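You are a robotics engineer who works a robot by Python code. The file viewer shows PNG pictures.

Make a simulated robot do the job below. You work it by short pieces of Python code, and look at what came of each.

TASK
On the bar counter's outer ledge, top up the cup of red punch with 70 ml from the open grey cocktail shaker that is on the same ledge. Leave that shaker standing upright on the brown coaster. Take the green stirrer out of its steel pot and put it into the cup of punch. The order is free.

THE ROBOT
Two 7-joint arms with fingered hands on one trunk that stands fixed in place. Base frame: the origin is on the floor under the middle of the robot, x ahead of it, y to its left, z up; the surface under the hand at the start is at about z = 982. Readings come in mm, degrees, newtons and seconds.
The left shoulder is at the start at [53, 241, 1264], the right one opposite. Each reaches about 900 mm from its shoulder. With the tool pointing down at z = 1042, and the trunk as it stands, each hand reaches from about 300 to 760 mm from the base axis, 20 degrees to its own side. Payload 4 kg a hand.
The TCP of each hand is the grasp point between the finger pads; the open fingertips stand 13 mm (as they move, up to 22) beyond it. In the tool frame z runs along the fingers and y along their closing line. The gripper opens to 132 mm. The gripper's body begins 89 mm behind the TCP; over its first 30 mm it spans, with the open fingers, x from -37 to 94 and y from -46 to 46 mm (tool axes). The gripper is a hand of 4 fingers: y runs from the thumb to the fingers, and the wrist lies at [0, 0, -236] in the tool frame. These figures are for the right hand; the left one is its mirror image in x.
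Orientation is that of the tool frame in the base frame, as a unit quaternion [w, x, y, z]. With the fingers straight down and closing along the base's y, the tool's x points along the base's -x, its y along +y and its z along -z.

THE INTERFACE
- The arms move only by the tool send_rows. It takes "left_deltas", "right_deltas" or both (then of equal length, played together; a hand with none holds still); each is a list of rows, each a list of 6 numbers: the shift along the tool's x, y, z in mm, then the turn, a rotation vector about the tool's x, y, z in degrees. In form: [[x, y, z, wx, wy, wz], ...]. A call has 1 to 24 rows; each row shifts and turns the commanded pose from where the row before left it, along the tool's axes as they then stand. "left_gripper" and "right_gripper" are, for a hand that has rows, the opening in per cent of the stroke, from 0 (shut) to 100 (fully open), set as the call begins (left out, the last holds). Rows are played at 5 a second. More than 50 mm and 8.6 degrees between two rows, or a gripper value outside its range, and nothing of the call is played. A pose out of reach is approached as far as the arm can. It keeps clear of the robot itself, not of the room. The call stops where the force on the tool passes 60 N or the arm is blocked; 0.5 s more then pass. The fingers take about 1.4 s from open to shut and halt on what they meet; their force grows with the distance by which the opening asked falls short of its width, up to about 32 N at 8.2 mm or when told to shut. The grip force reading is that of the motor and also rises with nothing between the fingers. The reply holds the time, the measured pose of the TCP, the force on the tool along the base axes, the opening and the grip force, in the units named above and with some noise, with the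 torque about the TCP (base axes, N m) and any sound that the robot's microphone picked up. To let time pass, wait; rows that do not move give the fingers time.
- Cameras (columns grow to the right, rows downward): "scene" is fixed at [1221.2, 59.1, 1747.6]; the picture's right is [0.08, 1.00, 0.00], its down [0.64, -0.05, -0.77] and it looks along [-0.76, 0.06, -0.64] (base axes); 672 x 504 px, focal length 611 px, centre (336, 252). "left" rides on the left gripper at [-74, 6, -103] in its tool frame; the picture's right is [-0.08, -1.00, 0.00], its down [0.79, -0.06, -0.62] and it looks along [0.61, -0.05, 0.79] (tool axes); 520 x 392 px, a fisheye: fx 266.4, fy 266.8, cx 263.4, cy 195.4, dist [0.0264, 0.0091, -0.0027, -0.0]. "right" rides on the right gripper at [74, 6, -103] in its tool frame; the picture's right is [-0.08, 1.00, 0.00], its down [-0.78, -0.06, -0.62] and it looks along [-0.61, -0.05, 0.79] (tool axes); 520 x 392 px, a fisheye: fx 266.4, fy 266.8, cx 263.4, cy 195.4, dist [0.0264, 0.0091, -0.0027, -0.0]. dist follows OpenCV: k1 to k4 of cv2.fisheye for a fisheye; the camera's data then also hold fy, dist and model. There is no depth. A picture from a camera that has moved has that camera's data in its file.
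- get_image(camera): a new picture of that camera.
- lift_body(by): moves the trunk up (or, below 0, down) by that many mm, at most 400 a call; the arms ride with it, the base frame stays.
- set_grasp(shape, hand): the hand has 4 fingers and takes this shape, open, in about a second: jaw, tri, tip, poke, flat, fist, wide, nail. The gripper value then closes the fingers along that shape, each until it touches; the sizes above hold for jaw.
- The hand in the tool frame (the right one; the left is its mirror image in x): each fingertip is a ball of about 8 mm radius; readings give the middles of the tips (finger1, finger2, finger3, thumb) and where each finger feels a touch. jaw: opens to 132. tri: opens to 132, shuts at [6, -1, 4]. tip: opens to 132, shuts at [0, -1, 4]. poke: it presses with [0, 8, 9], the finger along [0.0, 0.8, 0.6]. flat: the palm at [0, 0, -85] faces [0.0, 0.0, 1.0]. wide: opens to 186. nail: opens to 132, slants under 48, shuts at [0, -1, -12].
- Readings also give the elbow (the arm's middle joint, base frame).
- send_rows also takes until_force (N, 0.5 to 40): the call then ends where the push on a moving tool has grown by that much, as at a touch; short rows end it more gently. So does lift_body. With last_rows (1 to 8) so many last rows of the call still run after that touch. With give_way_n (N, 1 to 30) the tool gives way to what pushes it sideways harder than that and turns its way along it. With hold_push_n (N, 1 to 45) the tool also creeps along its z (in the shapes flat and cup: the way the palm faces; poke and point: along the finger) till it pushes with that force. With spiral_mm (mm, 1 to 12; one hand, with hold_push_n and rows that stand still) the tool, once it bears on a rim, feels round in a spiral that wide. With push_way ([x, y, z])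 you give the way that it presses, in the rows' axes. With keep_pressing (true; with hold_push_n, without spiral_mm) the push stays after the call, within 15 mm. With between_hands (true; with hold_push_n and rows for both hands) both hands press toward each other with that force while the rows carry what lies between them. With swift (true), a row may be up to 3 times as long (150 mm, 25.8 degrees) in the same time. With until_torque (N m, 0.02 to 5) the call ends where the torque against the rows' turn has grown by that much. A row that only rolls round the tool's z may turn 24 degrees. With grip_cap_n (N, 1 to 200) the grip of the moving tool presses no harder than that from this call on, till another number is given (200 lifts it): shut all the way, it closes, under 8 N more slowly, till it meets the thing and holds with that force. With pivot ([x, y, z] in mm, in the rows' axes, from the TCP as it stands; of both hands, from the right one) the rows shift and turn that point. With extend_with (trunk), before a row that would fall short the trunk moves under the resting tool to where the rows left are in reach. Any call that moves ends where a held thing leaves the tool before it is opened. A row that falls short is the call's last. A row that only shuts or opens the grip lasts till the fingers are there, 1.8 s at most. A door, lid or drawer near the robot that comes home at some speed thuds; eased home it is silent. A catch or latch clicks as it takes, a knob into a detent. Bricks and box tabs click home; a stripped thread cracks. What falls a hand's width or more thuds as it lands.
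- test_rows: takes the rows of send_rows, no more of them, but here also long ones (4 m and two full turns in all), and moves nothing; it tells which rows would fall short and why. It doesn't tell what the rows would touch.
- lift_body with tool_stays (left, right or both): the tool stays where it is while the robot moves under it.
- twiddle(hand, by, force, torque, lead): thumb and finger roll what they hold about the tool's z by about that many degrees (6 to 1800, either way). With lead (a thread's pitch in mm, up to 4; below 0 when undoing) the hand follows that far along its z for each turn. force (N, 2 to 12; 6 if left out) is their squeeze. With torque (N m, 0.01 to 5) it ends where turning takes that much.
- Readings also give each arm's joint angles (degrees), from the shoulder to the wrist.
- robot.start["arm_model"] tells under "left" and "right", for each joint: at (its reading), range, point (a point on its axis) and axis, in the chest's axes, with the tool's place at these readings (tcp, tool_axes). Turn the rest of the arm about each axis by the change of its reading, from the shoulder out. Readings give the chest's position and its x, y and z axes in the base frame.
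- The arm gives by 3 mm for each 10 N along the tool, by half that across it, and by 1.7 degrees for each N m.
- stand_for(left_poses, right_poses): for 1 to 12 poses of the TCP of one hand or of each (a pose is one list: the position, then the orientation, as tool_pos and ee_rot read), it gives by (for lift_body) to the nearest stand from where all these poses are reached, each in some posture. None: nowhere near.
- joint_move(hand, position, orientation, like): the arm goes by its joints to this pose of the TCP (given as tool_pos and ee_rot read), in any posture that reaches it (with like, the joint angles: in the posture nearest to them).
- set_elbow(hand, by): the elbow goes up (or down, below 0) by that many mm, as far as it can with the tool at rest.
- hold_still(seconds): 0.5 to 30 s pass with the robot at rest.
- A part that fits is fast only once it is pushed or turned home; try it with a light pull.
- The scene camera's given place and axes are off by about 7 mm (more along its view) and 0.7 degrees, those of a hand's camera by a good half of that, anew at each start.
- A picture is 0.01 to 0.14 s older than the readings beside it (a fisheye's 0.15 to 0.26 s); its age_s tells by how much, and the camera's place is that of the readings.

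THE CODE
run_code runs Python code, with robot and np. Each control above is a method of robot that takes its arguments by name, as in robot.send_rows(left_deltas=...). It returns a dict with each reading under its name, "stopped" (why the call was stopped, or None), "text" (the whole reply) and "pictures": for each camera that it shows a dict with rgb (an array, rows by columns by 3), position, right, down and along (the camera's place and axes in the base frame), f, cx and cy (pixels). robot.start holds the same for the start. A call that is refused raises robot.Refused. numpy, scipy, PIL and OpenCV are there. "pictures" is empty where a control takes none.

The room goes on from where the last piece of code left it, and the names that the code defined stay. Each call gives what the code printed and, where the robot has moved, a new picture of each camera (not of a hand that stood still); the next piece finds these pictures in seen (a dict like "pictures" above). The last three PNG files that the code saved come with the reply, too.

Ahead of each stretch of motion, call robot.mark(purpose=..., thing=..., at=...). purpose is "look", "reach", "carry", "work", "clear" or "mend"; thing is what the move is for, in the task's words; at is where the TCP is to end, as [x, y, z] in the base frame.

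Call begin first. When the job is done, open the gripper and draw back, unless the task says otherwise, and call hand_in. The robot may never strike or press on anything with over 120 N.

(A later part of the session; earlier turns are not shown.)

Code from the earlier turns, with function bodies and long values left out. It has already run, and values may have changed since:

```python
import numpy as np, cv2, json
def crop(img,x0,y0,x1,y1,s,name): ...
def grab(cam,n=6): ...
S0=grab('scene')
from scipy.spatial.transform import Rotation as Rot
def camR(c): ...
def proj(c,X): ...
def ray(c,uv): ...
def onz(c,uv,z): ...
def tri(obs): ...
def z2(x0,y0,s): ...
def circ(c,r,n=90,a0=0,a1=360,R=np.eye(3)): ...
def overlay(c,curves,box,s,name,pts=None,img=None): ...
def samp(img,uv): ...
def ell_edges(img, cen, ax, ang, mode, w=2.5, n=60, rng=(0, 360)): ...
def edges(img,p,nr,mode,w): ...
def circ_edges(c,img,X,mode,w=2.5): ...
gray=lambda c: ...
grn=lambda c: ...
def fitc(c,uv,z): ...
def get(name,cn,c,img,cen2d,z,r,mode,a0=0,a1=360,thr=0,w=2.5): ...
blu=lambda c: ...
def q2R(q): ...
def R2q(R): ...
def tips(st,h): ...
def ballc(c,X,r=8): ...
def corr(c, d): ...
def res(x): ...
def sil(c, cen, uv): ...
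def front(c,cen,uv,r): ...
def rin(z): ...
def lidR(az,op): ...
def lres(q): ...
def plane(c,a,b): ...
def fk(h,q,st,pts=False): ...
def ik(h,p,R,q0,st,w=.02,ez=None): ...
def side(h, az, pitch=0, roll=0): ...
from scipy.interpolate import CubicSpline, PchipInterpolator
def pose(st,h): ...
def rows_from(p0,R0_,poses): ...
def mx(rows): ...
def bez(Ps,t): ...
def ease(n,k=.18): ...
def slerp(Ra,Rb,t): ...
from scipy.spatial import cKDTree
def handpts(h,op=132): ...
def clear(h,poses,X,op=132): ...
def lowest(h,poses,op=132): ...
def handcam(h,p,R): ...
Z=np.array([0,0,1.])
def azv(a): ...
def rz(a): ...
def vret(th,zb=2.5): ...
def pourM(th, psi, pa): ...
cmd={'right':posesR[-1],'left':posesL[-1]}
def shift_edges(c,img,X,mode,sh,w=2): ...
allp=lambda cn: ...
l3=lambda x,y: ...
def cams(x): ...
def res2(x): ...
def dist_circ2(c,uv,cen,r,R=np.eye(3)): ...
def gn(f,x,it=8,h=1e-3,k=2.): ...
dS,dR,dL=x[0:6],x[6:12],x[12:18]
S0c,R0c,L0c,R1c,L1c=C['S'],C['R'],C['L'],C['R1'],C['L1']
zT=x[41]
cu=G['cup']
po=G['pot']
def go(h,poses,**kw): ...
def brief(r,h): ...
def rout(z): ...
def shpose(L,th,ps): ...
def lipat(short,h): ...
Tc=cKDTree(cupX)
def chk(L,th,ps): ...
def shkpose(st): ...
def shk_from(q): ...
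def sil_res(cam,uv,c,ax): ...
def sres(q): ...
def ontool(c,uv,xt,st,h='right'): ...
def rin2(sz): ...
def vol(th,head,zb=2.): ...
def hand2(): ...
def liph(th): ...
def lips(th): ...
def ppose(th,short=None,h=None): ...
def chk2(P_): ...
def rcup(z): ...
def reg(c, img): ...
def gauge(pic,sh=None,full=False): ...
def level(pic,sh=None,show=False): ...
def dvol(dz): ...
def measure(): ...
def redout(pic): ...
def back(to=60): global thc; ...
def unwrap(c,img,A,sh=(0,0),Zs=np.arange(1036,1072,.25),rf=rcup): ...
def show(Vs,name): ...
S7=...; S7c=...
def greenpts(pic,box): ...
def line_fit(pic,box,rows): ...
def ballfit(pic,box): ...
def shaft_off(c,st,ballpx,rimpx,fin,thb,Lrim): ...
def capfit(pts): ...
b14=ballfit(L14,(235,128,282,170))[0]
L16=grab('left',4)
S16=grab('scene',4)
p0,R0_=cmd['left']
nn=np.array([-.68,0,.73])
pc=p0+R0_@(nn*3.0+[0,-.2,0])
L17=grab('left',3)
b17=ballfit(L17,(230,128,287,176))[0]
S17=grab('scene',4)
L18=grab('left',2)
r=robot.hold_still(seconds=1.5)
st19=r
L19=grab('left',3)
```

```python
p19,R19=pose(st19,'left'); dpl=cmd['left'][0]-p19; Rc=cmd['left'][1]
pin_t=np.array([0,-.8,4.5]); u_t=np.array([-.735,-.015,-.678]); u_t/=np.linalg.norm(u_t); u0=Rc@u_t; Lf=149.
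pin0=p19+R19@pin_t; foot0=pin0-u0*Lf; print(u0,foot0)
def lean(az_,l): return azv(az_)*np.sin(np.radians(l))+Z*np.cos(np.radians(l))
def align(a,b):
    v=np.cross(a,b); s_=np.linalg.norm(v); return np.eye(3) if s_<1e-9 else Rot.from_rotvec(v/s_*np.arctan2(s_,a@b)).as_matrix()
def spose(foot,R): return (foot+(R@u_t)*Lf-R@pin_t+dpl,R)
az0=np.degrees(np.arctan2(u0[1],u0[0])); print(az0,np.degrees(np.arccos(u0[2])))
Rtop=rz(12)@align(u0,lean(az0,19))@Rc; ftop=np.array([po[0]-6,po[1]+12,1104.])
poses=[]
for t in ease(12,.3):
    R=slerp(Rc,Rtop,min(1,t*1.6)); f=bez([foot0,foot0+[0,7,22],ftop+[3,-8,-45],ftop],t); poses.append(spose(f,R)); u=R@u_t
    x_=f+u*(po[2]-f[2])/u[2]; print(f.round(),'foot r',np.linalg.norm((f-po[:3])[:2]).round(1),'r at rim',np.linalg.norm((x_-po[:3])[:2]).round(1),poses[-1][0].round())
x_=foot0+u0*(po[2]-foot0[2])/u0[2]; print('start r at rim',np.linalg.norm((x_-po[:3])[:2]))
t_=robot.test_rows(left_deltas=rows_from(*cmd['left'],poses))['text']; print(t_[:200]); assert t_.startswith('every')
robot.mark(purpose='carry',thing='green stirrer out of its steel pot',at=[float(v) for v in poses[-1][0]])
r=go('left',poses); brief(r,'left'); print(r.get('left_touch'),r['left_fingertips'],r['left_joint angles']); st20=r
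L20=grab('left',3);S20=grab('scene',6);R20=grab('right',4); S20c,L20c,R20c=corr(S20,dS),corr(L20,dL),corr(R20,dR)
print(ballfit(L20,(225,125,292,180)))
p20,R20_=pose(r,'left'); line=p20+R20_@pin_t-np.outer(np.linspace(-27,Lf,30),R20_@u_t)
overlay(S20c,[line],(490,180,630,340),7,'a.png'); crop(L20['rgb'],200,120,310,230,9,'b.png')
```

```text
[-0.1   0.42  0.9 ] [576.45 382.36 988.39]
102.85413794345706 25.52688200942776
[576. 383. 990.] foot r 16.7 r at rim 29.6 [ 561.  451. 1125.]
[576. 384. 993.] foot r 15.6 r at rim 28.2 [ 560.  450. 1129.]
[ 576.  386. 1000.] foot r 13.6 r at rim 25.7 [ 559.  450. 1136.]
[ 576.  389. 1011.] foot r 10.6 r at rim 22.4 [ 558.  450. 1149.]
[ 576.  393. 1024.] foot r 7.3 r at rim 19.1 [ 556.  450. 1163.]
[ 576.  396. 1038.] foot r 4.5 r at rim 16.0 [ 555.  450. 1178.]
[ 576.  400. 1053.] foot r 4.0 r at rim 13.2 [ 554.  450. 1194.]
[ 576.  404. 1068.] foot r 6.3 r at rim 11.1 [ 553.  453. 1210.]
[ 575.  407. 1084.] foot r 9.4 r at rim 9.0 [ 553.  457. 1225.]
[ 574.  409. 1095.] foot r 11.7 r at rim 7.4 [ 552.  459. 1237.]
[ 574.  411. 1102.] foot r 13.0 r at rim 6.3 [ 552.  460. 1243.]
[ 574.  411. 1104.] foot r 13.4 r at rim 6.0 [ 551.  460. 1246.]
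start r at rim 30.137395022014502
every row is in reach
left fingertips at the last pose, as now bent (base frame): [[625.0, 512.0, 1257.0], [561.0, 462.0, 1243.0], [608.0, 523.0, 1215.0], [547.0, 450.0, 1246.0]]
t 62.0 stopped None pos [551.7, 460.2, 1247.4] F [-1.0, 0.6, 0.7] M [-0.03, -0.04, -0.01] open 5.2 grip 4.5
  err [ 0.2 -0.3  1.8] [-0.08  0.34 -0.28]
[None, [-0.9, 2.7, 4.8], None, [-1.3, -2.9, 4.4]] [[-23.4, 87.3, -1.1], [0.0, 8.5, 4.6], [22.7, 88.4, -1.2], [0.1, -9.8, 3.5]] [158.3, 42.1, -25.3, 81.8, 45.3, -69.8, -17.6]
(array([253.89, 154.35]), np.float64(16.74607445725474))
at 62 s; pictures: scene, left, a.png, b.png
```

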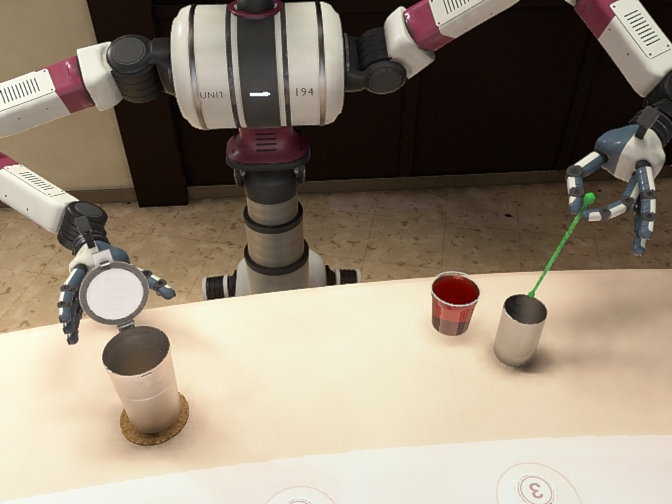

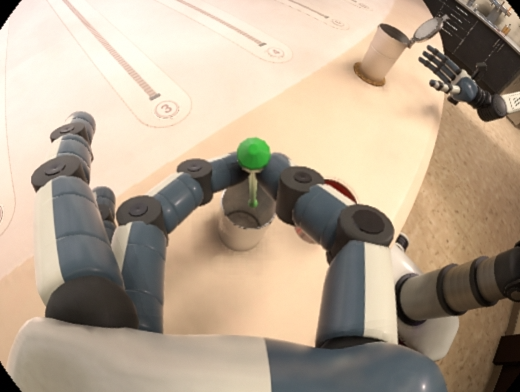

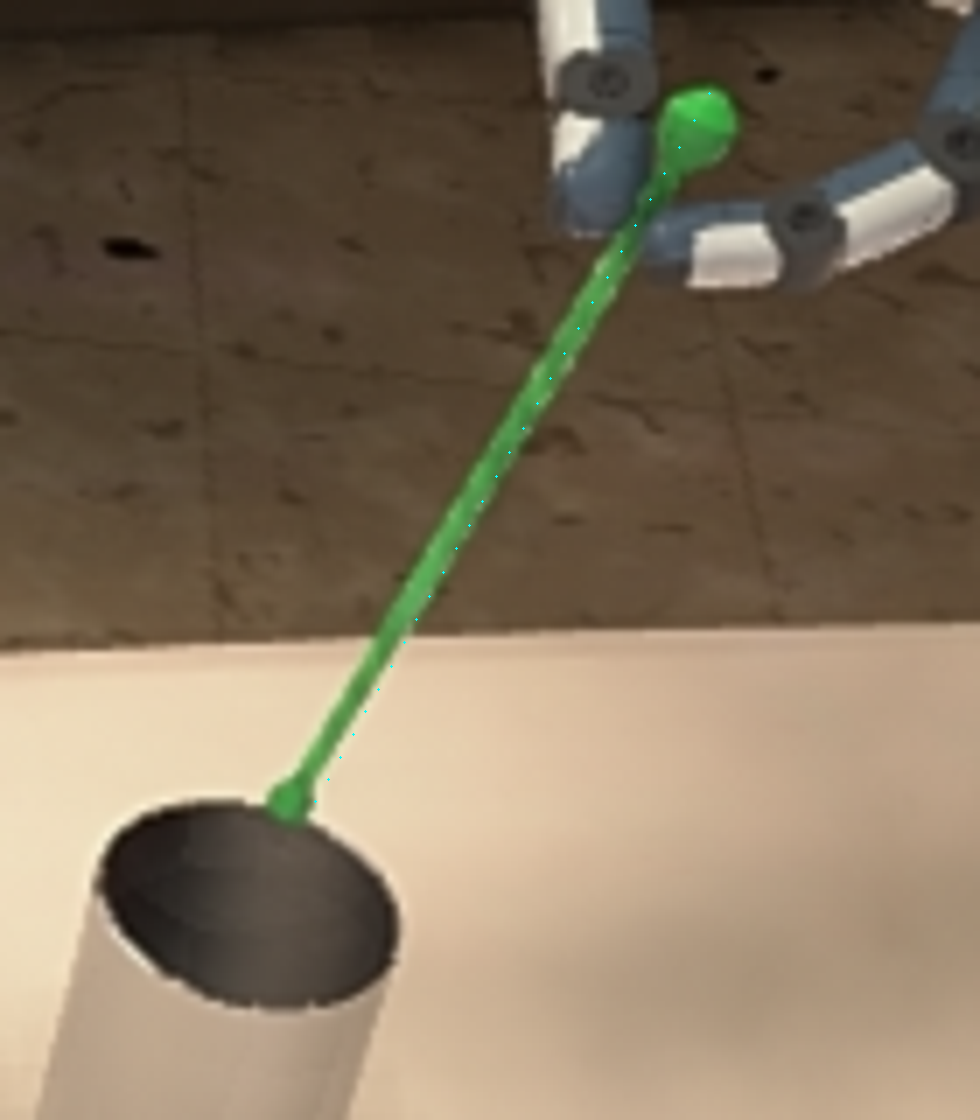

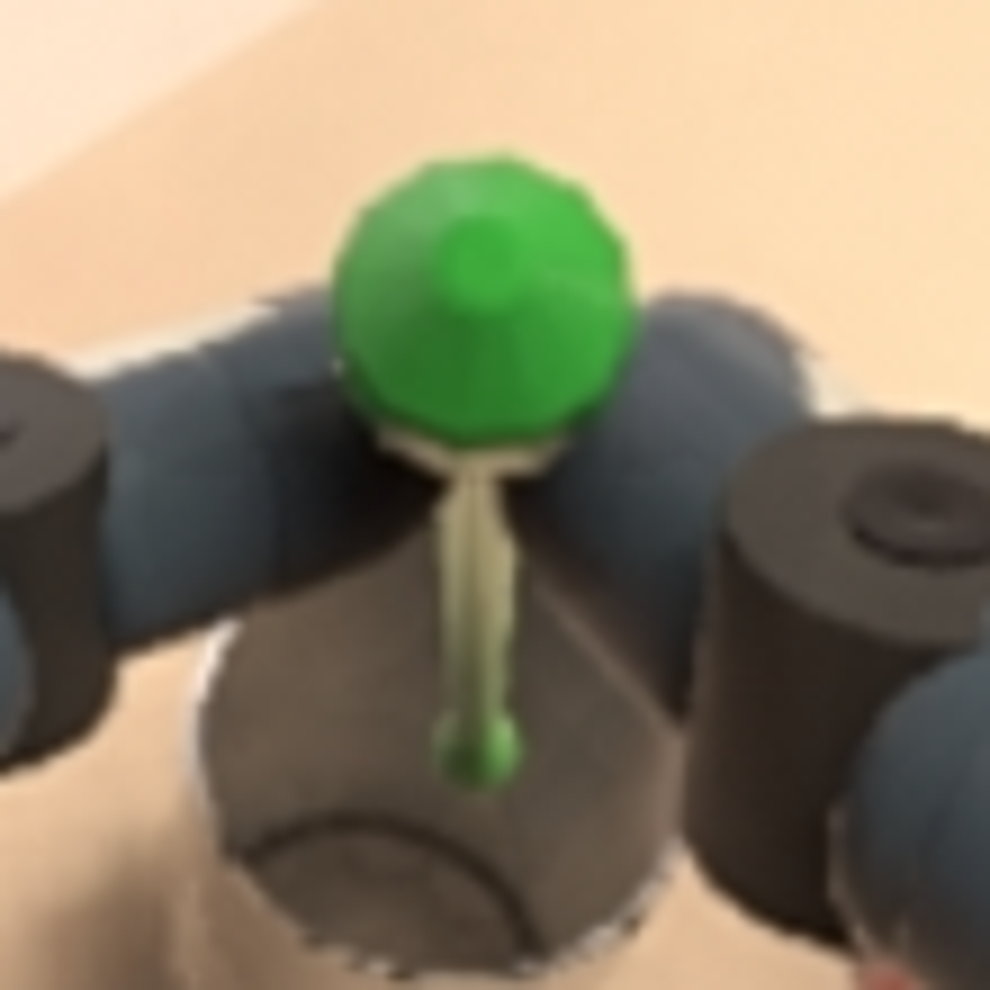

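```python
s7=z2(490,180,7); l9=z2(200,120,9)
ft=tri([(S20c,s7(290,802)),(L20c,l9(478,748))]); tb=tri([(S20c,s7(698,126)),(L20c,l9(484,304))]); print(ft,tb,np.linalg.norm(ft[0]-tb[0]))
foot_t=R20_.T@(ft[0]-p20); top_t=R20_.T@(tb[0]-p20); print(foot_t,top_t)
u_t=(pin_t-foot_t); Lf=np.linalg.norm(u_t); u_t/=Lf; print(u_t,Lf,(top_t-foot_t)/np.linalg.norm(top_t-foot_t))
Rc=cmd['left'][1]; u0=Rc@u_t; az0=np.degrees(np.arctan2(u0[1],u0[0])); l0=np.degrees(np.arccos(u0[2])); print('lean',az0,l0,'hand az',np.degrees(np.arctan2(Rc[1,2],Rc[0,2])))
dpl=np.array([-.2,.8,-1.0]); cc=np.array([cu[0],cu[1],0.])
AZ=140.
def Rlean(az_,l): return rz(az_-az0)@align(u0,lean(az0,l))@Rc
zfloor=zT+1.5+4.7
fend=cc-azv(AZ)*19+Z*(zfloor+1.0)
# lean at which the shaft meets the rim (inner radius 38.3, z 1066.3, shaft radius 2.4)
def rimgap(f,u):
    X=circ([cu[0],cu[1],cu[2]],39.9,720); w=X-f; t=np.clip(w@u,0,180); return np.linalg.norm(w-t[:,None]*u,axis=1).min()-2.5-1.6
for l in (30,32,33,34,35,36): print(l,rimgap(fend,lean(AZ,l)).round(1))
def hand3(op=5):
    Ps=[];Rs=[]
    def seg(pts,r):
        for a,b in zip(pts[:-1],pts[1:]):
            for t in np.linspace(0,1,8): Ps.append(np.array(a,float)*(1-t)+np.array(b,float)*t); Rs.append(r)
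    seg([(0,-28,-92),(0,-45-op*.3,-45),(0,-24-op*.45,-15),(0,-9-op/2,4)],11); seg([(0,30,-89),(0,55+op*.2,-35),(0,30+op*.45,-7),(0,8+op/2,5)],10.5)
    for x_ in (-23,23):
        for y_,z_ in ((87,-1),(103,-12)): seg([(x_,30,-89),(x_,y_*.78,-48),(x_,y_,z_)],10.5)
    P0,R0_=handpts('left'); return np.vstack([Ps,P0[72:]]),np.r_[Rs,R0_[72:]]
potX=np.vstack([circ([po[0],po[1],z],33,90) for z in np.linspace(zT,po[2],20)]); Tp=cKDTree(potX)
def chk3(P_,op=5):
    H,Hr=hand3(op); X=P_[0]+H@P_[1].T; f=P_[0]-dpl+P_[1]@foot_t; u=P_[1]@u_t; L_=f+np.outer(np.linspace(0,175,60),u)
    return 'foot',f.round(),'rim',round(rimgap(f,u),1),'stir-pot',round(Tp.query(L_)[0].min()-4.7),'hand-cup',round((Tc.query(X)[0]-Hr).min()),'hand-pot',round((Tp.query(X)[0]-Hr).min())
f0=cmd['left'][0]-dpl+Rc@foot_t
fmid=cc+azv(AZ)*2+Z*1040
posesI=[]
for t in ease(15,.25):
    f=bez([f0,f0+np.array([-25,-35,14.]),cc+azv(AZ)*22+Z*1135,fmid],t); R=Rlean(az0+(AZ-az0)*min(1,t*1.2),l0+(24-l0)*t); posesI.append(spose(f,R)); print(*chk3(posesI[-1]))
Pend=spose(fend,Rlean(AZ,32.5)); print(Pend[0],chk3(Pend),chk3(Pend,40))
rows=rows_from(*cmd['left'],posesI); print(mx(rows))
print(robot.test_rows(left_deltas=rows+rows_from(*posesI[-1],[Pend,(Pend[0]-Pend[1][:,2]*60+Z*50,Pend[1])]))['text'])
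q=np.array(st20['left_joint angles'])
for p,R in posesI[::3]+[Pend]:
    q,e=ik('left',p,R,q,st20); Ps=fk('left',q,st20,True)[2]; print(p.round(),q.round(),round(e,1),Ps[3].round(),Ps[5].round())
```

```text
(array([ 572.7 ,  407.25, 1104.21]), [array([0.4, 0.2]), array([ 0.7, -0.1])]) (array([ 553.36,  462.63, 1265.66]), [array([0.2, 0.1]), array([ 0.7, -0.1])]) 171.77026724864328
[108.86  -1.92 109.06] [-16.47   0.65  -8.37]
[-0.72  0.01 -0.69] 150.94420365531164 [-0.73  0.01 -0.68]
lean 112.38057371749925 20.512786751774637 hand az -51.41172948295536
30 9.8
32 6.5
33 4.9
34 3.3
35 1.6
36 -0.0
foot [ 573.  406. 1104.] rim 80.2 stir-pot 27 hand-cup 195 hand-pot 152
foot [ 570.  402. 1106.] rim 76.7 stir-pot 28 hand-cup 194 hand-pot 151
foot [ 565.  395. 1108.] rim 70.9 stir-pot 26 hand-cup 192 hand-pot 150
foot [ 557.  386. 1111.] rim 63.1 stir-pot 25 hand-cup 190 hand-pot 148
foot [ 548.  376. 1114.] rim 55.7 stir-pot 27 hand-cup 187 hand-pot 146
foot [ 539.  365. 1115.] rim 49.6 stir-pot 33 hand-cup 185 hand-pot 145
foot [ 530.  356. 1114.] rim 44.6 stir-pot 41 hand-cup 181 hand-pot 143
foot [ 522.  346. 1111.] rim 40.4 stir-pot 49 hand-cup 177 hand-pot 140
foot [ 515.  337. 1105.] rim 36.4 stir-pot 57 hand-cup 169 hand-pot 136
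foot [ 509.  329. 1096.] rim 31.9 stir-pot 63 hand-cup 159 hand-pot 130
foot [ 506.  322. 1083.] rim 27.9 stir-pot 69 hand-cup 145 hand-pot 122
foot [ 505.  316. 1067.] rim 25.7 stir-pot 74 hand-cup 129 hand-pot 109
foot [ 506.  313. 1053.] rim 22.8 stir-pot 76 hand-cup 114 hand-pot 98
foot [ 507.  311. 1044.] rim 20.7 stir-pot 76 hand-cup 105 hand-pot 90
foot [ 508.  311. 1040.] rim 19.8 stir-pot 76 hand-cup 101 hand-pot 87
[ 457.65  352.9  1119.25] ('foot', array([524., 297., 992.]), 'rim', np.float64(5.7), 'stir-pot', 76, 'hand-cup', 45, 'hand-pot', 58) ('foot', array([524., 297., 992.]), 'rim', np.float64(5.7), 'stir-pot', 76, 'hand-cup', 47, 'hand-pot', 58)
(np.float64(17.3), np.float64(2.9))
every row is in reach
left fingertips at the last pose, as now bent (base frame): [[444.0, 457.0, 1190.0], [412.0, 383.0, 1181.0], [431.0, 454.0, 1146.0], [404.0, 366.0, 1185.0]]
[ 550.  459. 1246.] [159.  42. -26.  83.  46. -69. -18.] 0.0 [ 168.  481. 1484.] [ 415.  626. 1343.]
[ 528.  438. 1253.] [169.  39. -31.  97.  50. -60. -21.] 0.0 [ 132.  469. 1511.] [ 376.  592. 1348.]
[ 492.  404. 1254.] [170.  23. -42. 116.  73. -62. -36.] 0.0 [ 133.  392. 1564.] [ 317.  534. 1346.]
[ 463.  373. 1235.] [170.  14. -45. 132.  90. -62. -49.] 0.0 [ 136.  346. 1582.] [ 269.  475. 1324.]
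[ 455.  355. 1192.] [165.  17. -43. 139. 102. -63. -63.] 0.0 [ 161.  360. 1569.] [ 254.  446. 1277.]
[ 458.  353. 1119.] [151.  35. -37. 137. 107. -72. -82.] 0.0 [ 209.  453. 1487.] [ 249.  450. 1172.]
at 62 s; pictures: scene
```

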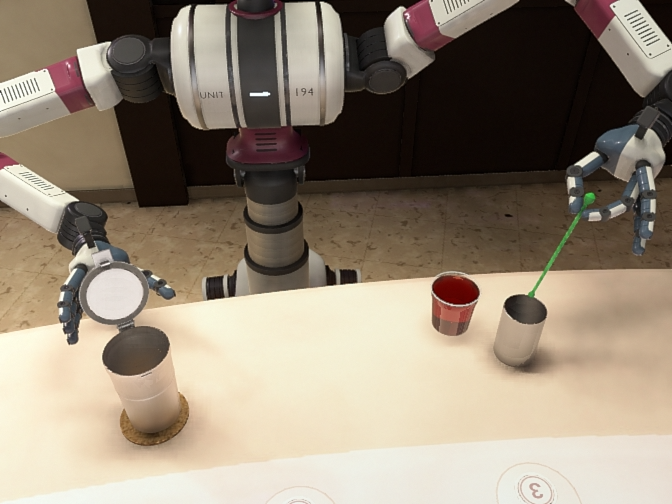

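```python
AZ=126.
fend=cc-azv(AZ)*19+Z*(zfloor+2.0); Pend=spose(fend,Rlean(AZ,34)); print(Pend[0],chk3(Pend),chk3(Pend,40))
kn=np.array([f0,f0+np.array([-22,-30,7.]),cc+azv(100)*27+Z*1100,cc+azv(AZ)*6+Z*1062,cc-azv(AZ)*6+Z*1025,fend])
sk=np.r_[0,np.cumsum(np.linalg.norm(np.diff(kn,axis=0),axis=1))]; cs_=CubicSpline(sk,kn,bc_type='natural')
tt=(np.arange(22)+.5)/22; v=np.minimum(1,np.minimum(tt/.2,(1-tt)/.5)); v=np.maximum(v,.1); uu=np.cumsum(v)/v.sum()
posesI=[]
for t in uu:
    R=Rlean(az0+(AZ-az0)*min(1,t*1.5),l0+(34-l0)*t**2); posesI.append(spose(cs_(t*sk[-1]),R)); print(*chk3(posesI[-1]))
rows=rows_from(*cmd['left'],posesI); print(mx(rows))
t_=robot.test_rows(left_deltas=rows+rows_from(*posesI[-1],[(Pend[0]-Pend[1][:,2]*70+Z*50,Pend[1])]))['text']; print(t_[:200])
ok=t_.startswith('every') and all(chk3(P_)[3]>1.5 and chk3(P_)[5]>15 and chk3(P_)[7]>20 and chk3(P_)[9]>20 for P_ in posesI); print(ok)
if ok:
    robot.mark(purpose='carry',thing='green stirrer into the cup of punch',at=[float(v) for v in Pend[0]])
    r=go('left',posesI); brief(r,'left'); print(r.get('left_touch'),r['left_fingertips'],r['left_joint angles']); st21=r
    L21=grab('left',3);S21=grab('scene',6); S21c,L21c=corr(S21,dS),corr(L21,dL)
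    p21,R21=pose(r,'left'); f=p21+R21@foot_t; u=R21@u_t; print('foot',f,f-fend,'rim gap',rimgap(f,u)); line=f+np.outer(np.linspace(0,172,30),u)
    overlay(S21c,[line,circ(cu[:3],cu[3])],(410,190,560,350),7,'a.png'); overlay(L21c,[line,circ(cu[:3],cu[3])],(190,110,330,260),7,'b.png')
```

```text
[ 467.49  366.73 1117.96] ('foot', array([520., 294., 993.]), 'rim', np.float64(3.8), 'stir-pot', 72, 'hand-cup', 45, 'hand-pot', 34) ('foot', array([520., 294., 993.]), 'rim', np.float64(3.8), 'stir-pot', 72, 'hand-cup', 48, 'hand-pot', 34)
foot [ 573.  406. 1104.] rim 80.1 stir-pot 27 hand-cup 195 hand-pot 152
foot [ 570.  401. 1105.] rim 76.3 stir-pot 28 hand-cup 193 hand-pot 151
foot [ 566.  394. 1107.] rim 70.0 stir-pot 26 hand-cup 191 hand-pot 148
foot [ 559.  385. 1109.] rim 61.8 stir-pot 23 hand-cup 188 hand-pot 145
foot [ 548.  373. 1111.] rim 52.6 stir-pot 25 hand-cup 185 hand-pot 142
foot [ 535.  363. 1112.] rim 45.4 stir-pot 34 hand-cup 183 hand-pot 140
foot [ 522.  353. 1111.] rim 40.5 stir-pot 45 hand-cup 179 hand-pot 137
foot [ 511.  344. 1106.] rim 36.4 stir-pot 56 hand-cup 173 hand-pot 133
foot [ 504.  335. 1099.] rim 31.1 stir-pot 64 hand-cup 164 hand-pot 125
foot [ 502.  326. 1087.] rim 25.8 stir-pot 69 hand-cup 150 hand-pot 113
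foot [ 504.  319. 1073.] rim 25.0 stir-pot 72 hand-cup 134 hand-pot 98
foot [ 506.  313. 1059.] rim 23.9 stir-pot 73 hand-cup 118 hand-pot 84
foot [ 509.  310. 1046.] rim 21.3 stir-pot 73 hand-cup 104 hand-pot 71
foot [ 511.  307. 1035.] rim 18.1 stir-pot 73 hand-cup 92 hand-pot 61
foot [ 513.  305. 1025.] rim 15.0 stir-pot 72 hand-cup 81 hand-pot 52
foot [ 514.  302. 1017.] rim 12.3 stir-pot 72 hand-cup 72 hand-pot 45
foot [ 516.  300. 1010.] rim 10.0 stir-pot 72 hand-cup 64 hand-pot 41
foot [ 518.  298. 1004.] rim 8.0 stir-pot 72 hand-cup 58 hand-pot 37
foot [ 519.  297. 1000.] rim 6.4 stir-pot 72 hand-cup 53 hand-pot 35
foot [519. 295. 996.] rim 5.2 stir-pot 72 hand-cup 49 hand-pot 34
foot [520. 295. 994.] rim 4.4 stir-pot 72 hand-cup 47 hand-pot 34
foot [520. 294. 993.] rim 3.8 stir-pot 72 hand-cup 45 hand-pot 34
(np.float64(18.0), np.float64(1.8))
every row is in reach
left fingertips at the last pose, as now bent (base frame): [[471.0, 478.0, 1188.0], [423.0, 413.0, 1180.0], [458.0, 477.0, 1144.0], [411.0, 399.0, 1184.0]]
True
t 66.8 stopped None pos [467.1, 366.0, 1120.9] F [-0.1, -1.2, -0.4] M [0.01, -0.03, 0.03] open 5.5 grip 4.0
  err [-0.4 -0.7  2.9] [ 0.12  0.18 -0.13]
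[None, [-0.6, 3.1, 4.3], None, [-0.3, -1.7, 3.5]] [[-23.4, 87.3, -1.1], [0.0, 8.5, 4.6], [22.7, 88.4, -1.2], [0.0, -10.1, 2.1]] [144.9, 33.5, -38.0, 122.7, 90.1, -78.7, -68.9]
foot [519.12 294.45 994.72] [-1.14  0.22  1.63] rim gap 4.33984281547327
at 67 s; pictures: scene, left, a.png, b.png
```

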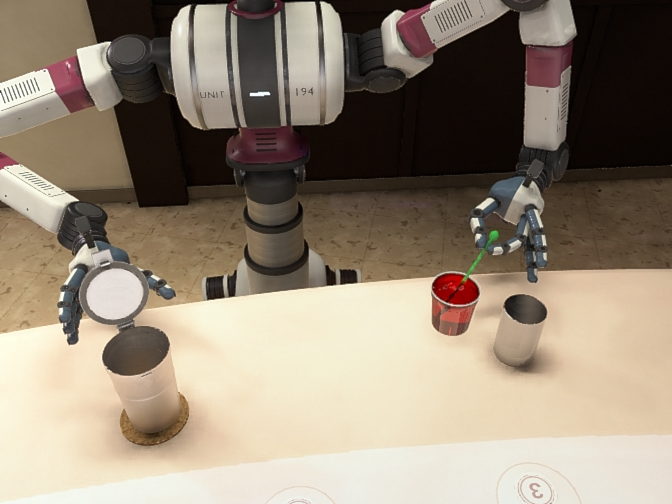

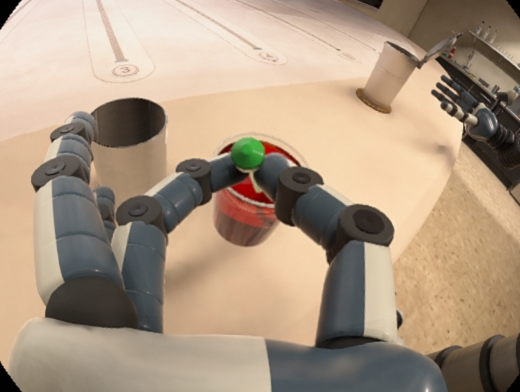

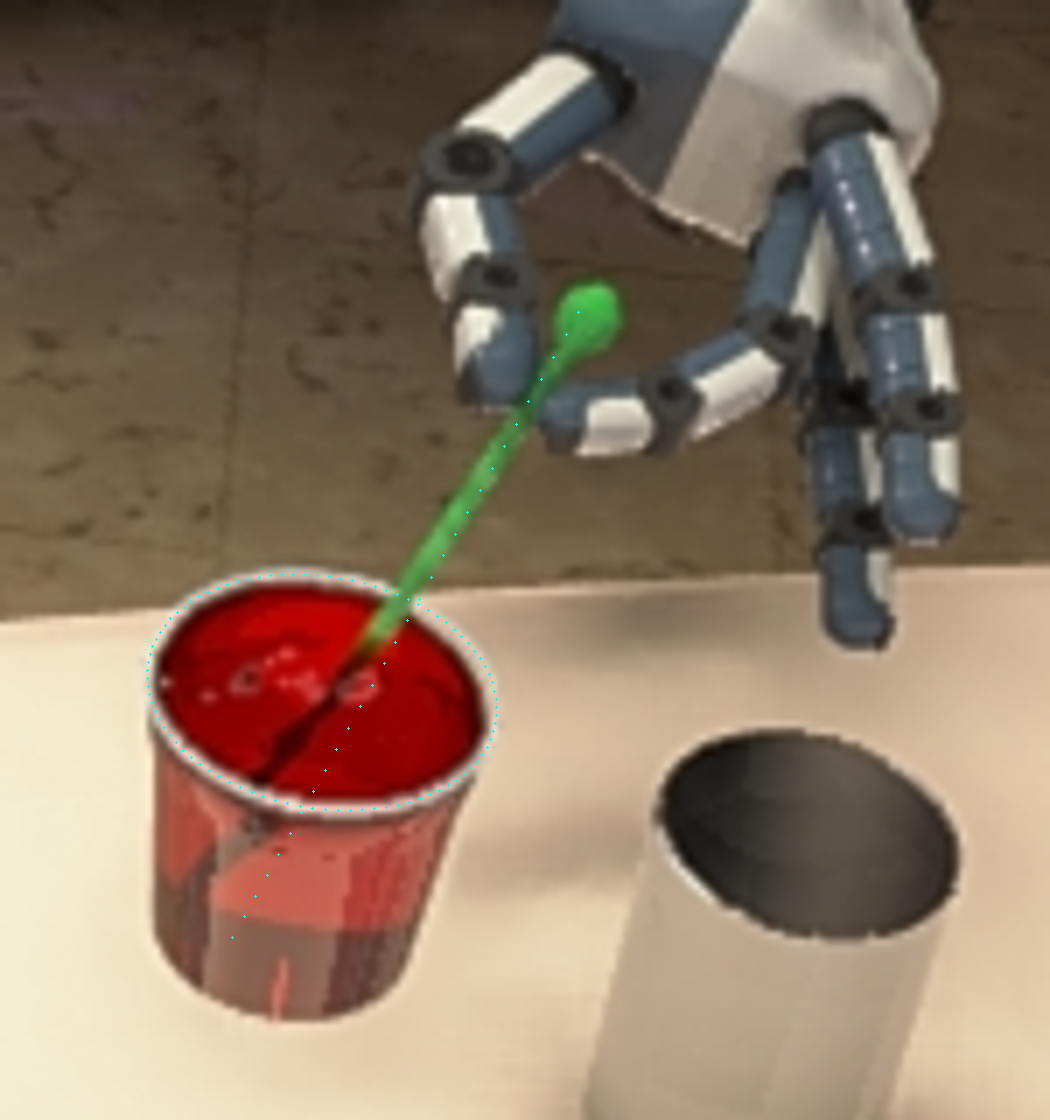

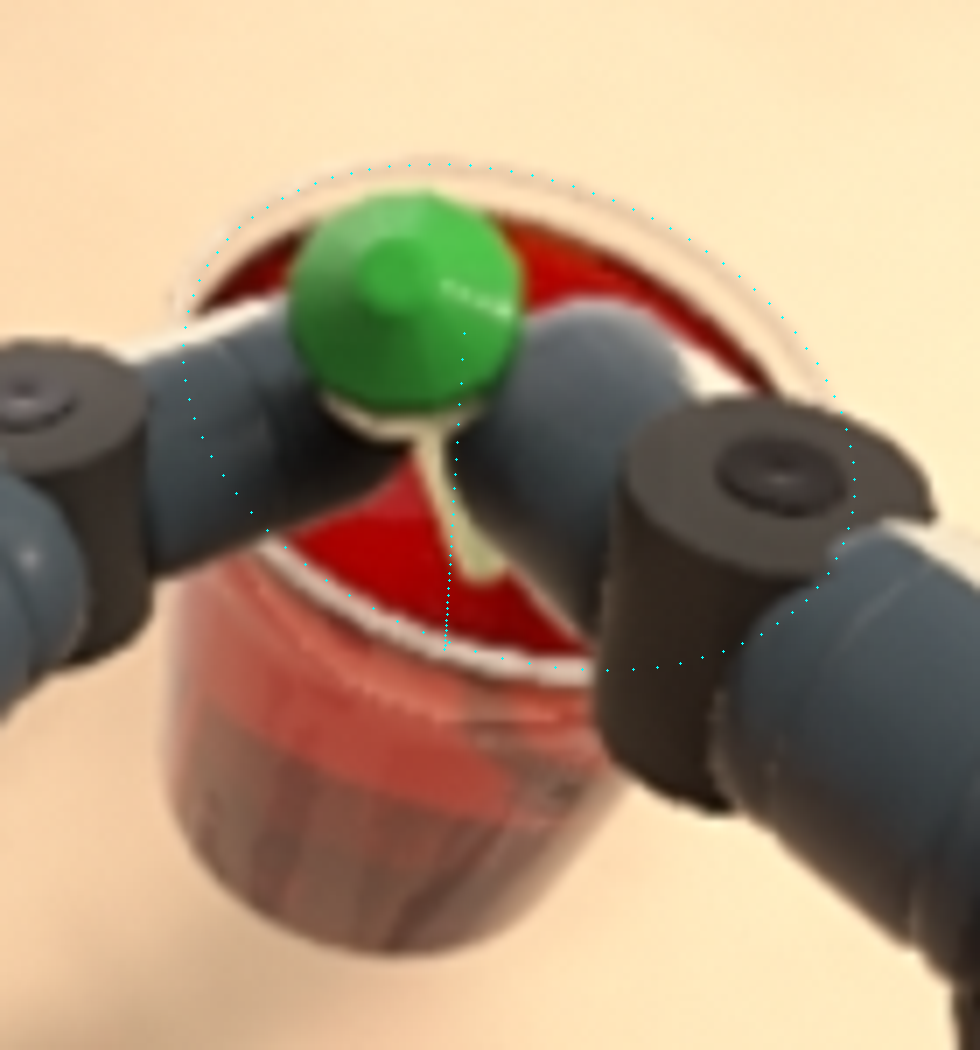

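```python
s7=z2(410,190,7); l7=z2(190,110,7)
tb=tri([(S21c,s7(589,315)),(L21c,l7(405,305))]); en=tri([(S21c,s7(371,645)),(L21c,l7(482,566))]); print(tb,en,onz(S21c,s7(371,645),1063.6),onz(L21c,l7(482,566),1063.6))
e_=(onz(S21c,s7(371,645),1063.6)[0]+onz(L21c,l7(482,566),1063.6)[0])/2
u=tb[0]-e_; u/=np.linalg.norm(u); f=tb[0]-u*171.8; print('dir',u,np.degrees(np.arccos(u[2])),np.degrees(np.arctan2(u[1],u[0])),'foot',f,'r',np.linalg.norm((f-cc)[:2]),'az',np.degrees(np.arctan2(*(f-cc)[[1,0]])),'rim gap',rimgap(f,u))
uv,g=circ_edges(S21c,blu(S21),circ(cu[:3],cu[3],60),'ridge',1.5); print(fitc(S21c,uv[g>15],cu[2])); uv,g=circ_edges(S0c,blu(S0),circ(cu[:3],cu[3],60),'ridge',1.5); print(fitc(S0c,uv[g>15],cu[2]))
```

```text
(array([ 465.73,  374.27, 1138.4 ]), [array([0.3, 0.2]), array([ 1.4, -0. ])]) (array([ 491.28,  326.94, 1062.08]), [array([0.3, 0.2]), array([ 0.9, -0. ])]) [[ 492.37  325.88 1063.6 ]] [[ 490.66  328.66 1063.6 ]]
dir [-0.28  0.51  0.81] 35.627057272159256 118.74827791511169 foot [513.86 286.53 998.76] r 23.563894675394803 az -78.34311823983047 rim gap 6.688343841687098
(array([509.37, 309.15,  39.88]), np.float64(0.7362043495493872))
(array([508.88, 309.6 ,  40.4 ]), np.float64(0.3706161286366936))
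at 67 s; pictures: none, as the robot has not moved
```

```python
p0,R0_=cmd['left']; pc=p0+azv(119)*2.9-Z*4.8
r=go('left',[(p0+(pc-p0)*t,R0_) for t in (.4,.8,1)]); brief(r,'left')
pOut=pc-R0_[:,2]*75+Z*60+azv(90)*15
robot.mark(purpose='clear',thing='green stirrer',at=[float(v) for v in pOut])
r=robot.send_rows(left_deltas=[[0]*6],left_gripper=35); brief(r,'left'); print(r.get('left_touch')); st22=r
L22=grab('left',3);S22=grab('scene',4)
crop(S22['rgb'],410,190,560,350,7,'a.png'); crop(L22['rgb'],170,110,350,270,6,'b.png')
```

```text
t 67.7 stopped None pos [465.5, 367.2, 1115.7] F [0.3, 0.4, -0.4] M [0.03, -0.01, 0.01] open 5.7 grip 4.4
  err [-0.6 -2.1  2.5] [0.13 0.37 0.1 ]
t 69.3 stopped None pos [465.3, 367.4, 1115.7] F [0.2, 0.6, 0.8] M [0.02, 0.0, 0.0] open 44.0 grip 0.1
  err [-0.8 -1.9  2.5] [ 0.14  0.26 -0.16]
None
at 69 s; pictures: scene, left, a.png, b.png
```

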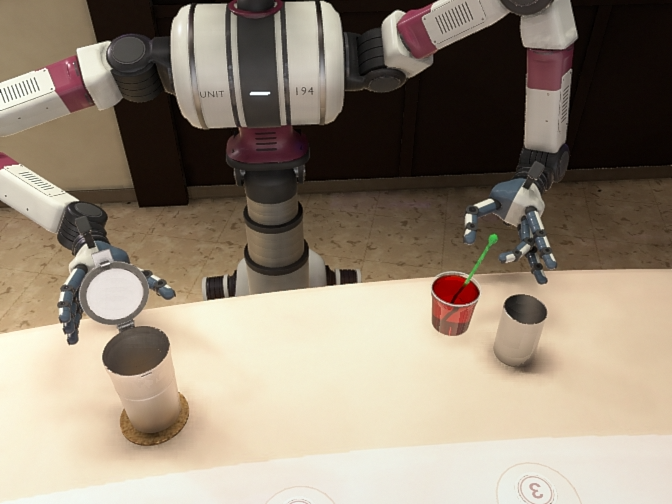

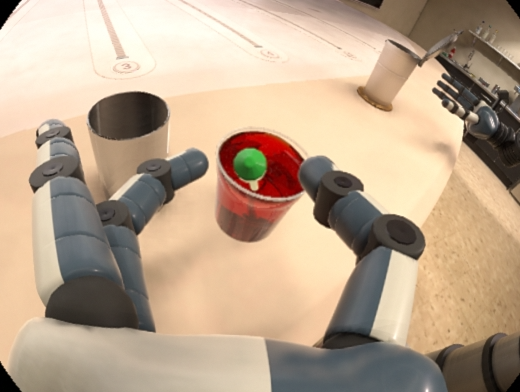

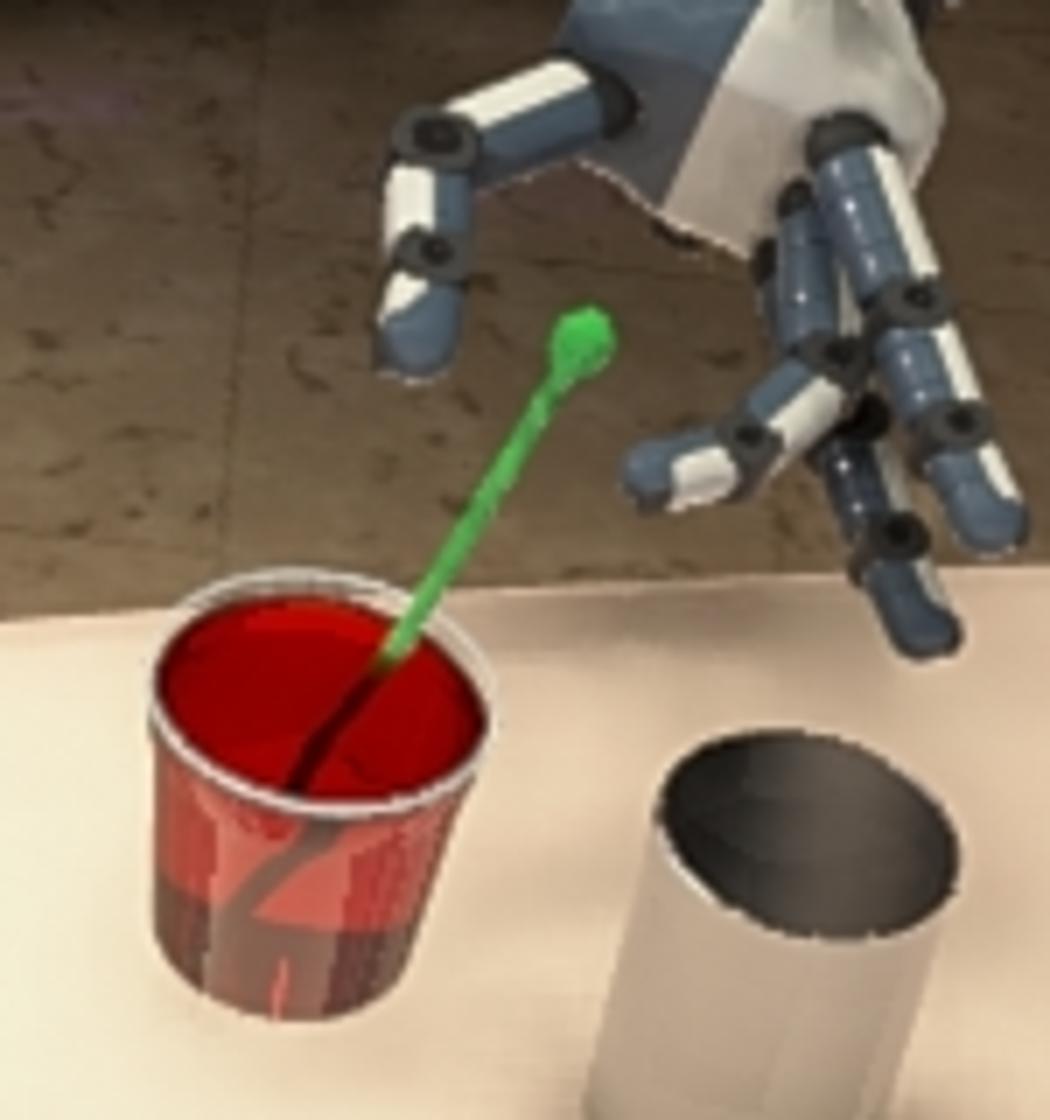

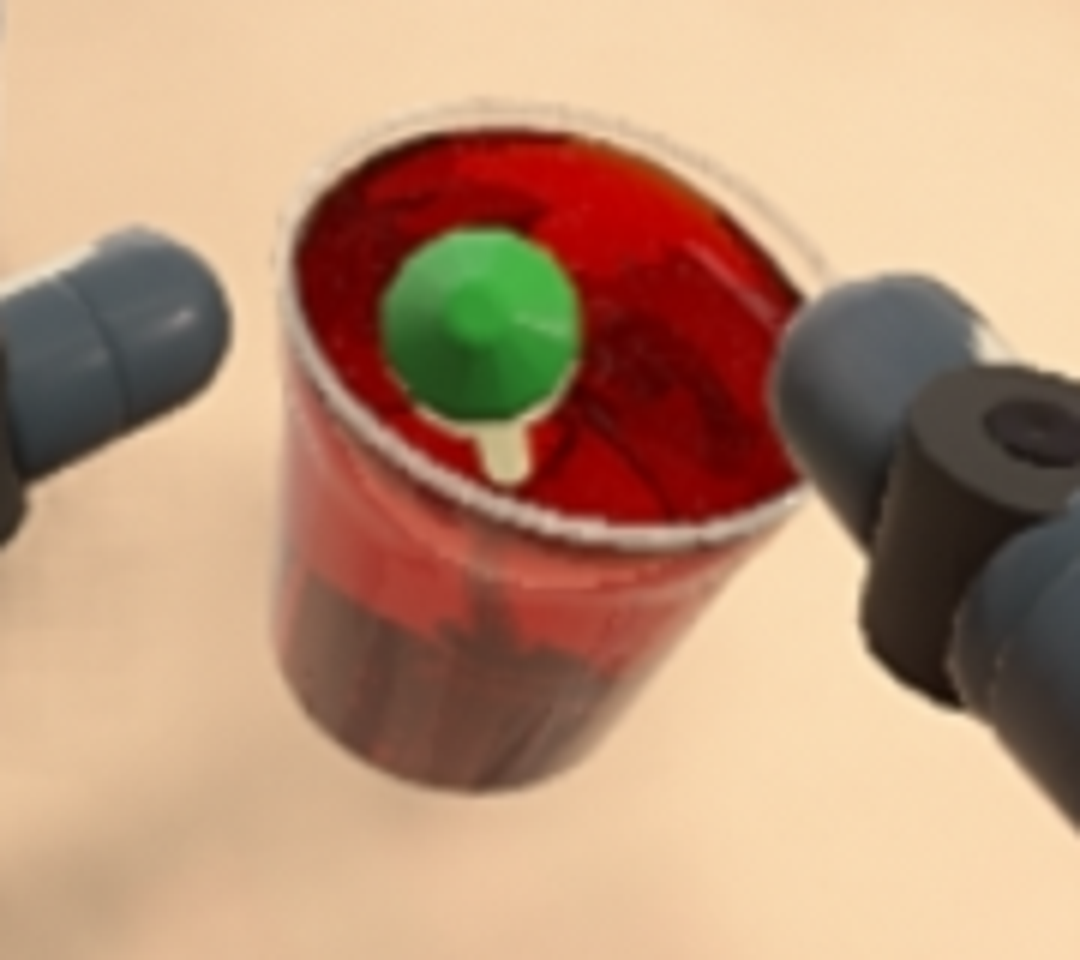

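```python
p0,R0_=cmd['left']; pOut=p0-R0_[:,2]*70+Z*70+azv(90)*25
poses=[(bez([p0,p0-R0_[:,2]*50+Z*5,pOut],t),R0_) for t in ease(8,.35)]
t_=robot.test_rows(left_deltas=rows_from(*cmd['left'],poses))['text']; print(t_[:200]); assert t_.startswith('every')
robot.mark(purpose='clear',thing='green stirrer',at=[float(v) for v in pOut])
r=go('left',poses,left_gripper=100,grip_cap_n=200); brief(r,'left')
r=robot.hold_still(seconds=2); st23=r; print(r['text'][-300:])
S23=grab('scene',8);L23=grab('left',6);R23=grab('right',3); S23c,L23c=corr(S23,dS),corr(L23,dL)
show([unwrap(S0c,S0['f32'],np.arange(90,240,2.)),unwrap(S7c,S7['f32'],np.arange(90,240,2.)),unwrap(S23c,S23['f32'],np.arange(90,240,2.))],'a.png')
crop(S23['rgb'],380,200,580,400,5,'b.png'); crop(L23['rgb'],150,60,390,280,5,'c.png')
```

```text
every row is in reach
left fingertips at the last pose, as now bent (base frame): [[471.0, 520.0, 1203.0], [435.0, 456.0, 1191.0], [458.0, 518.0, 1158.0], [397.0, 408.0, 1203.0]]
t 71.2 stopped None pos [410.7, 437.3, 1198.2] F [0.5, 0.6, 0.3] M [0.0, 0.03, 0.03] open 131.3 grip 0.1
  err [-2.  -0.1  1.3] [-0.31  0.42 -0.1 ]
, [-22.5, 74.1, 5.0], [0.0, -75.8, 3.3]]
right_joint angles: [61.7, 75.1, 86.8, 130.0, -51.7, 37.5, 29.1]
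right_elbow: [152.9, -564.9, 1205.7]
trunk travel left (down, up): [-276.0, 75.0]
chest position: [33.7, 0.6, 1264.0]
chest axes: [[0.9999, 0.0, -0.0127], [0.0, 1.0, 0.0], [0.0127, 0.0, 0.9999]]
at 73 s; pictures: scene, left, a.png, b.png, c.png
```

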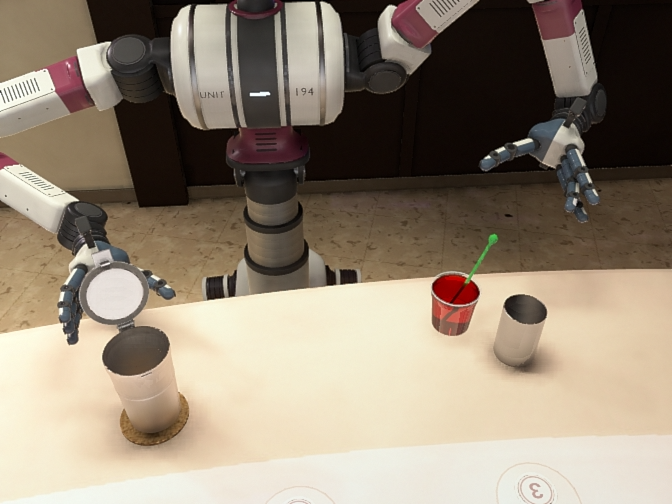

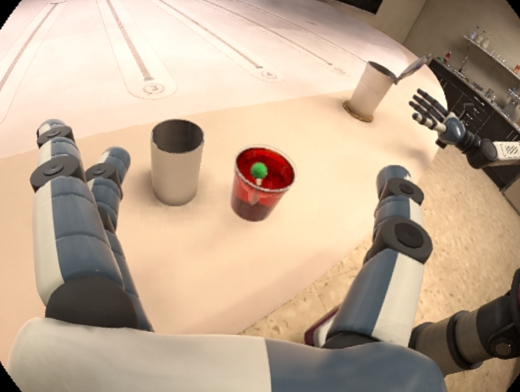

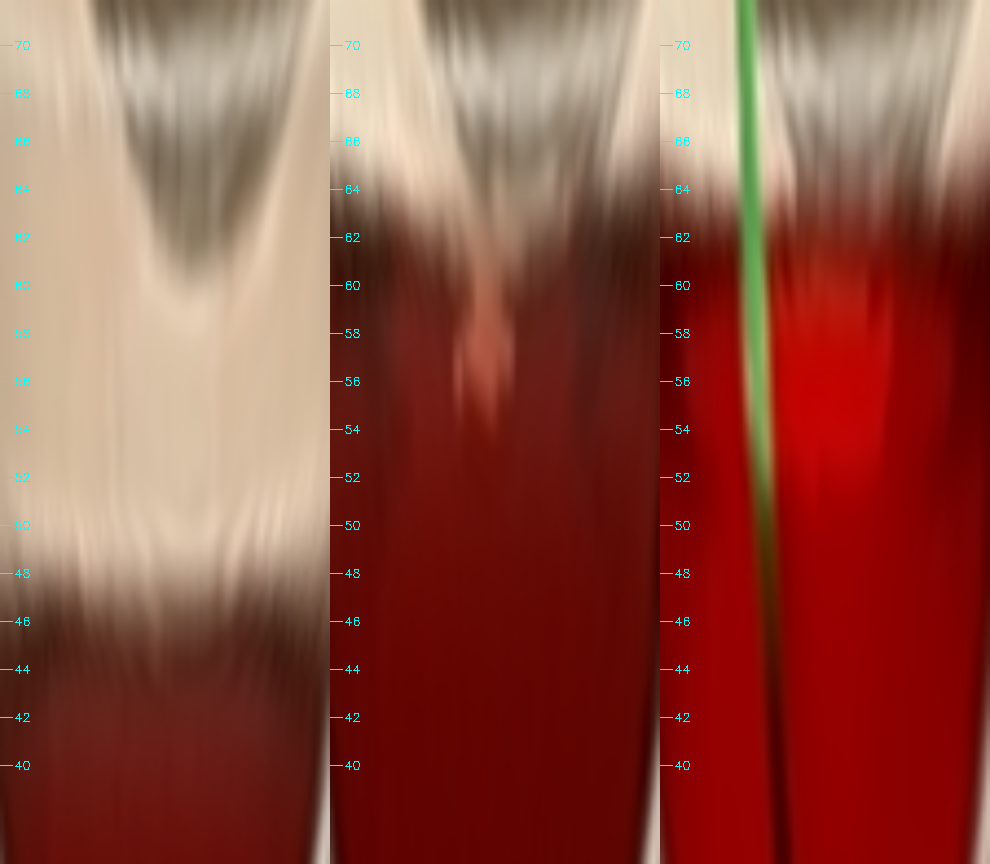

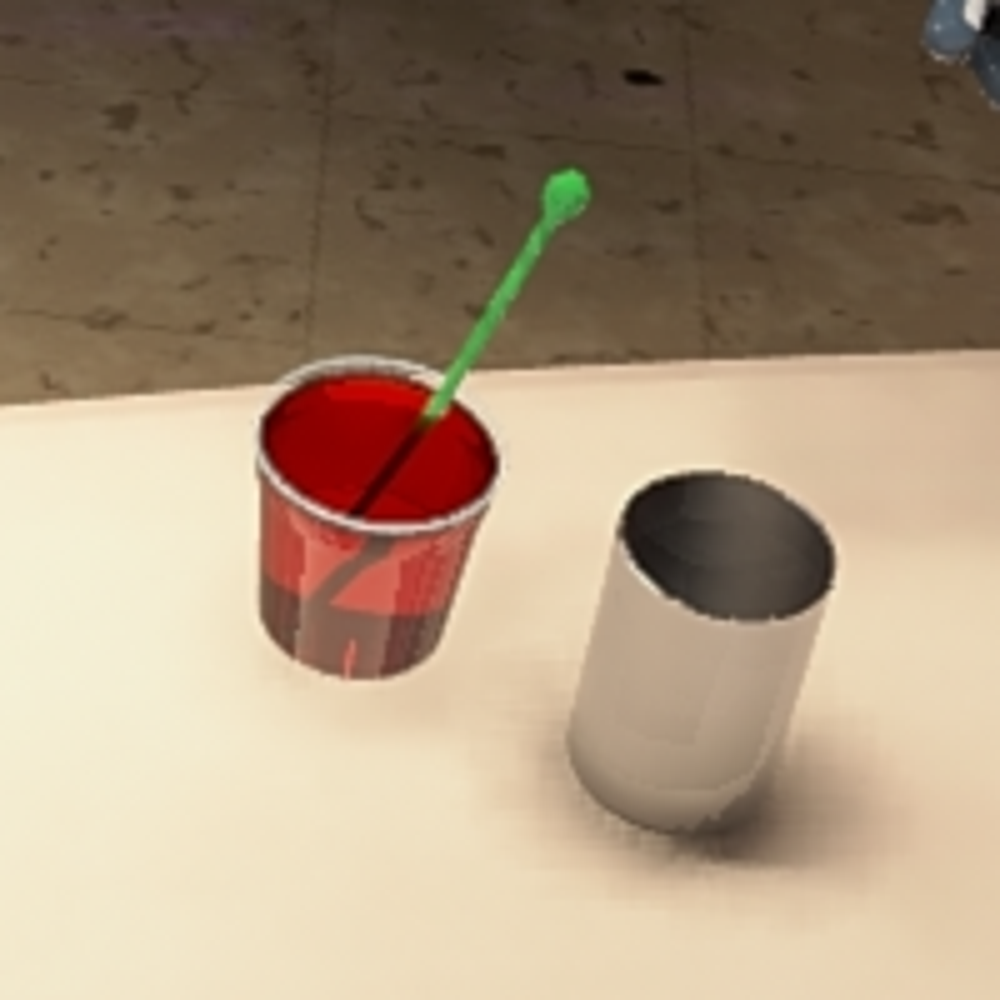

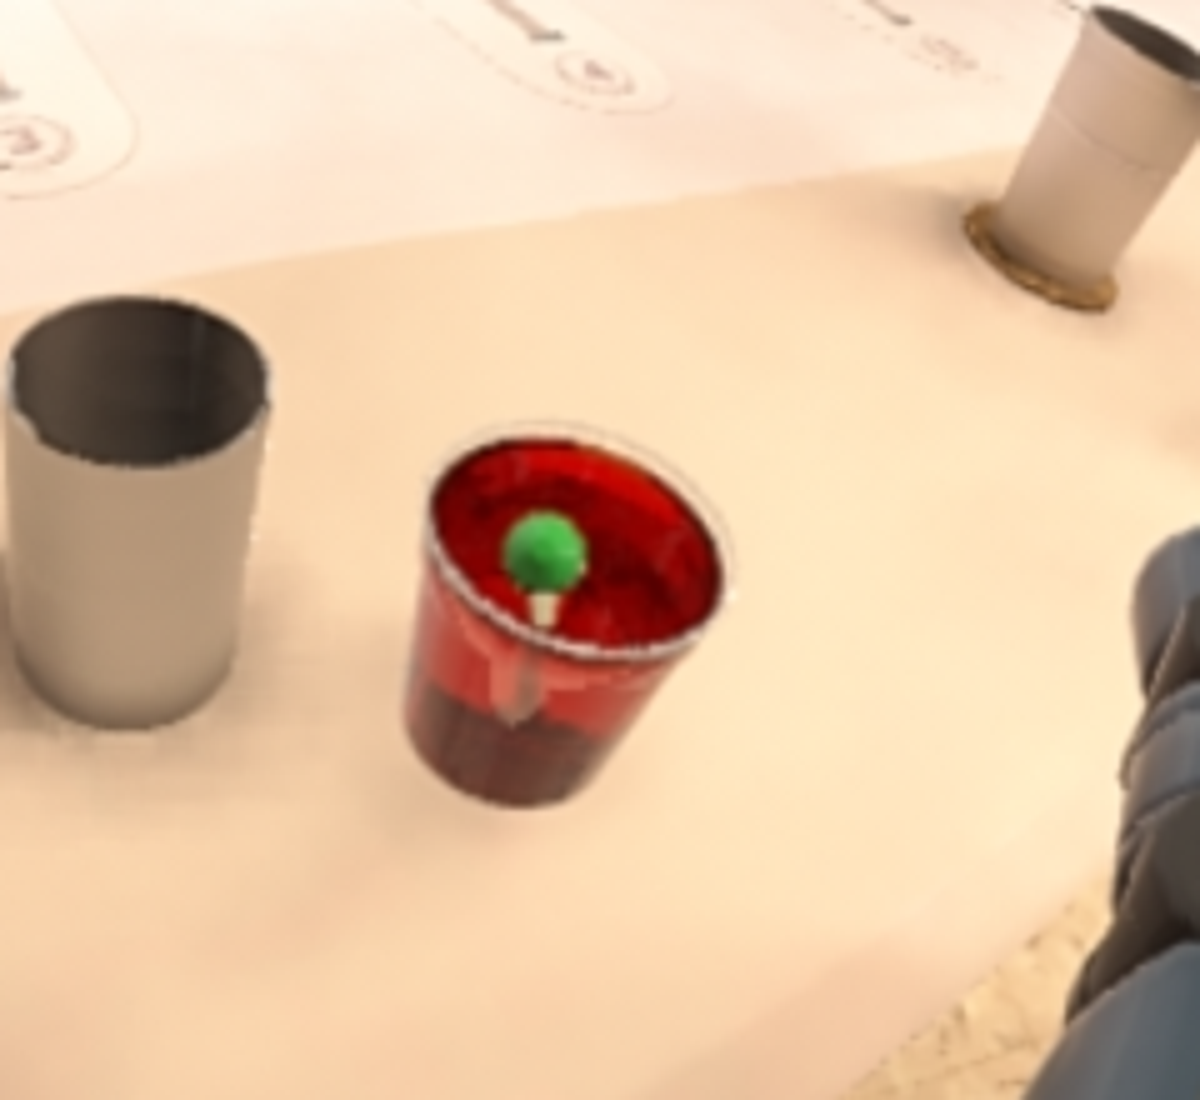

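Request:
hand_in()

```text
Handed in.
```

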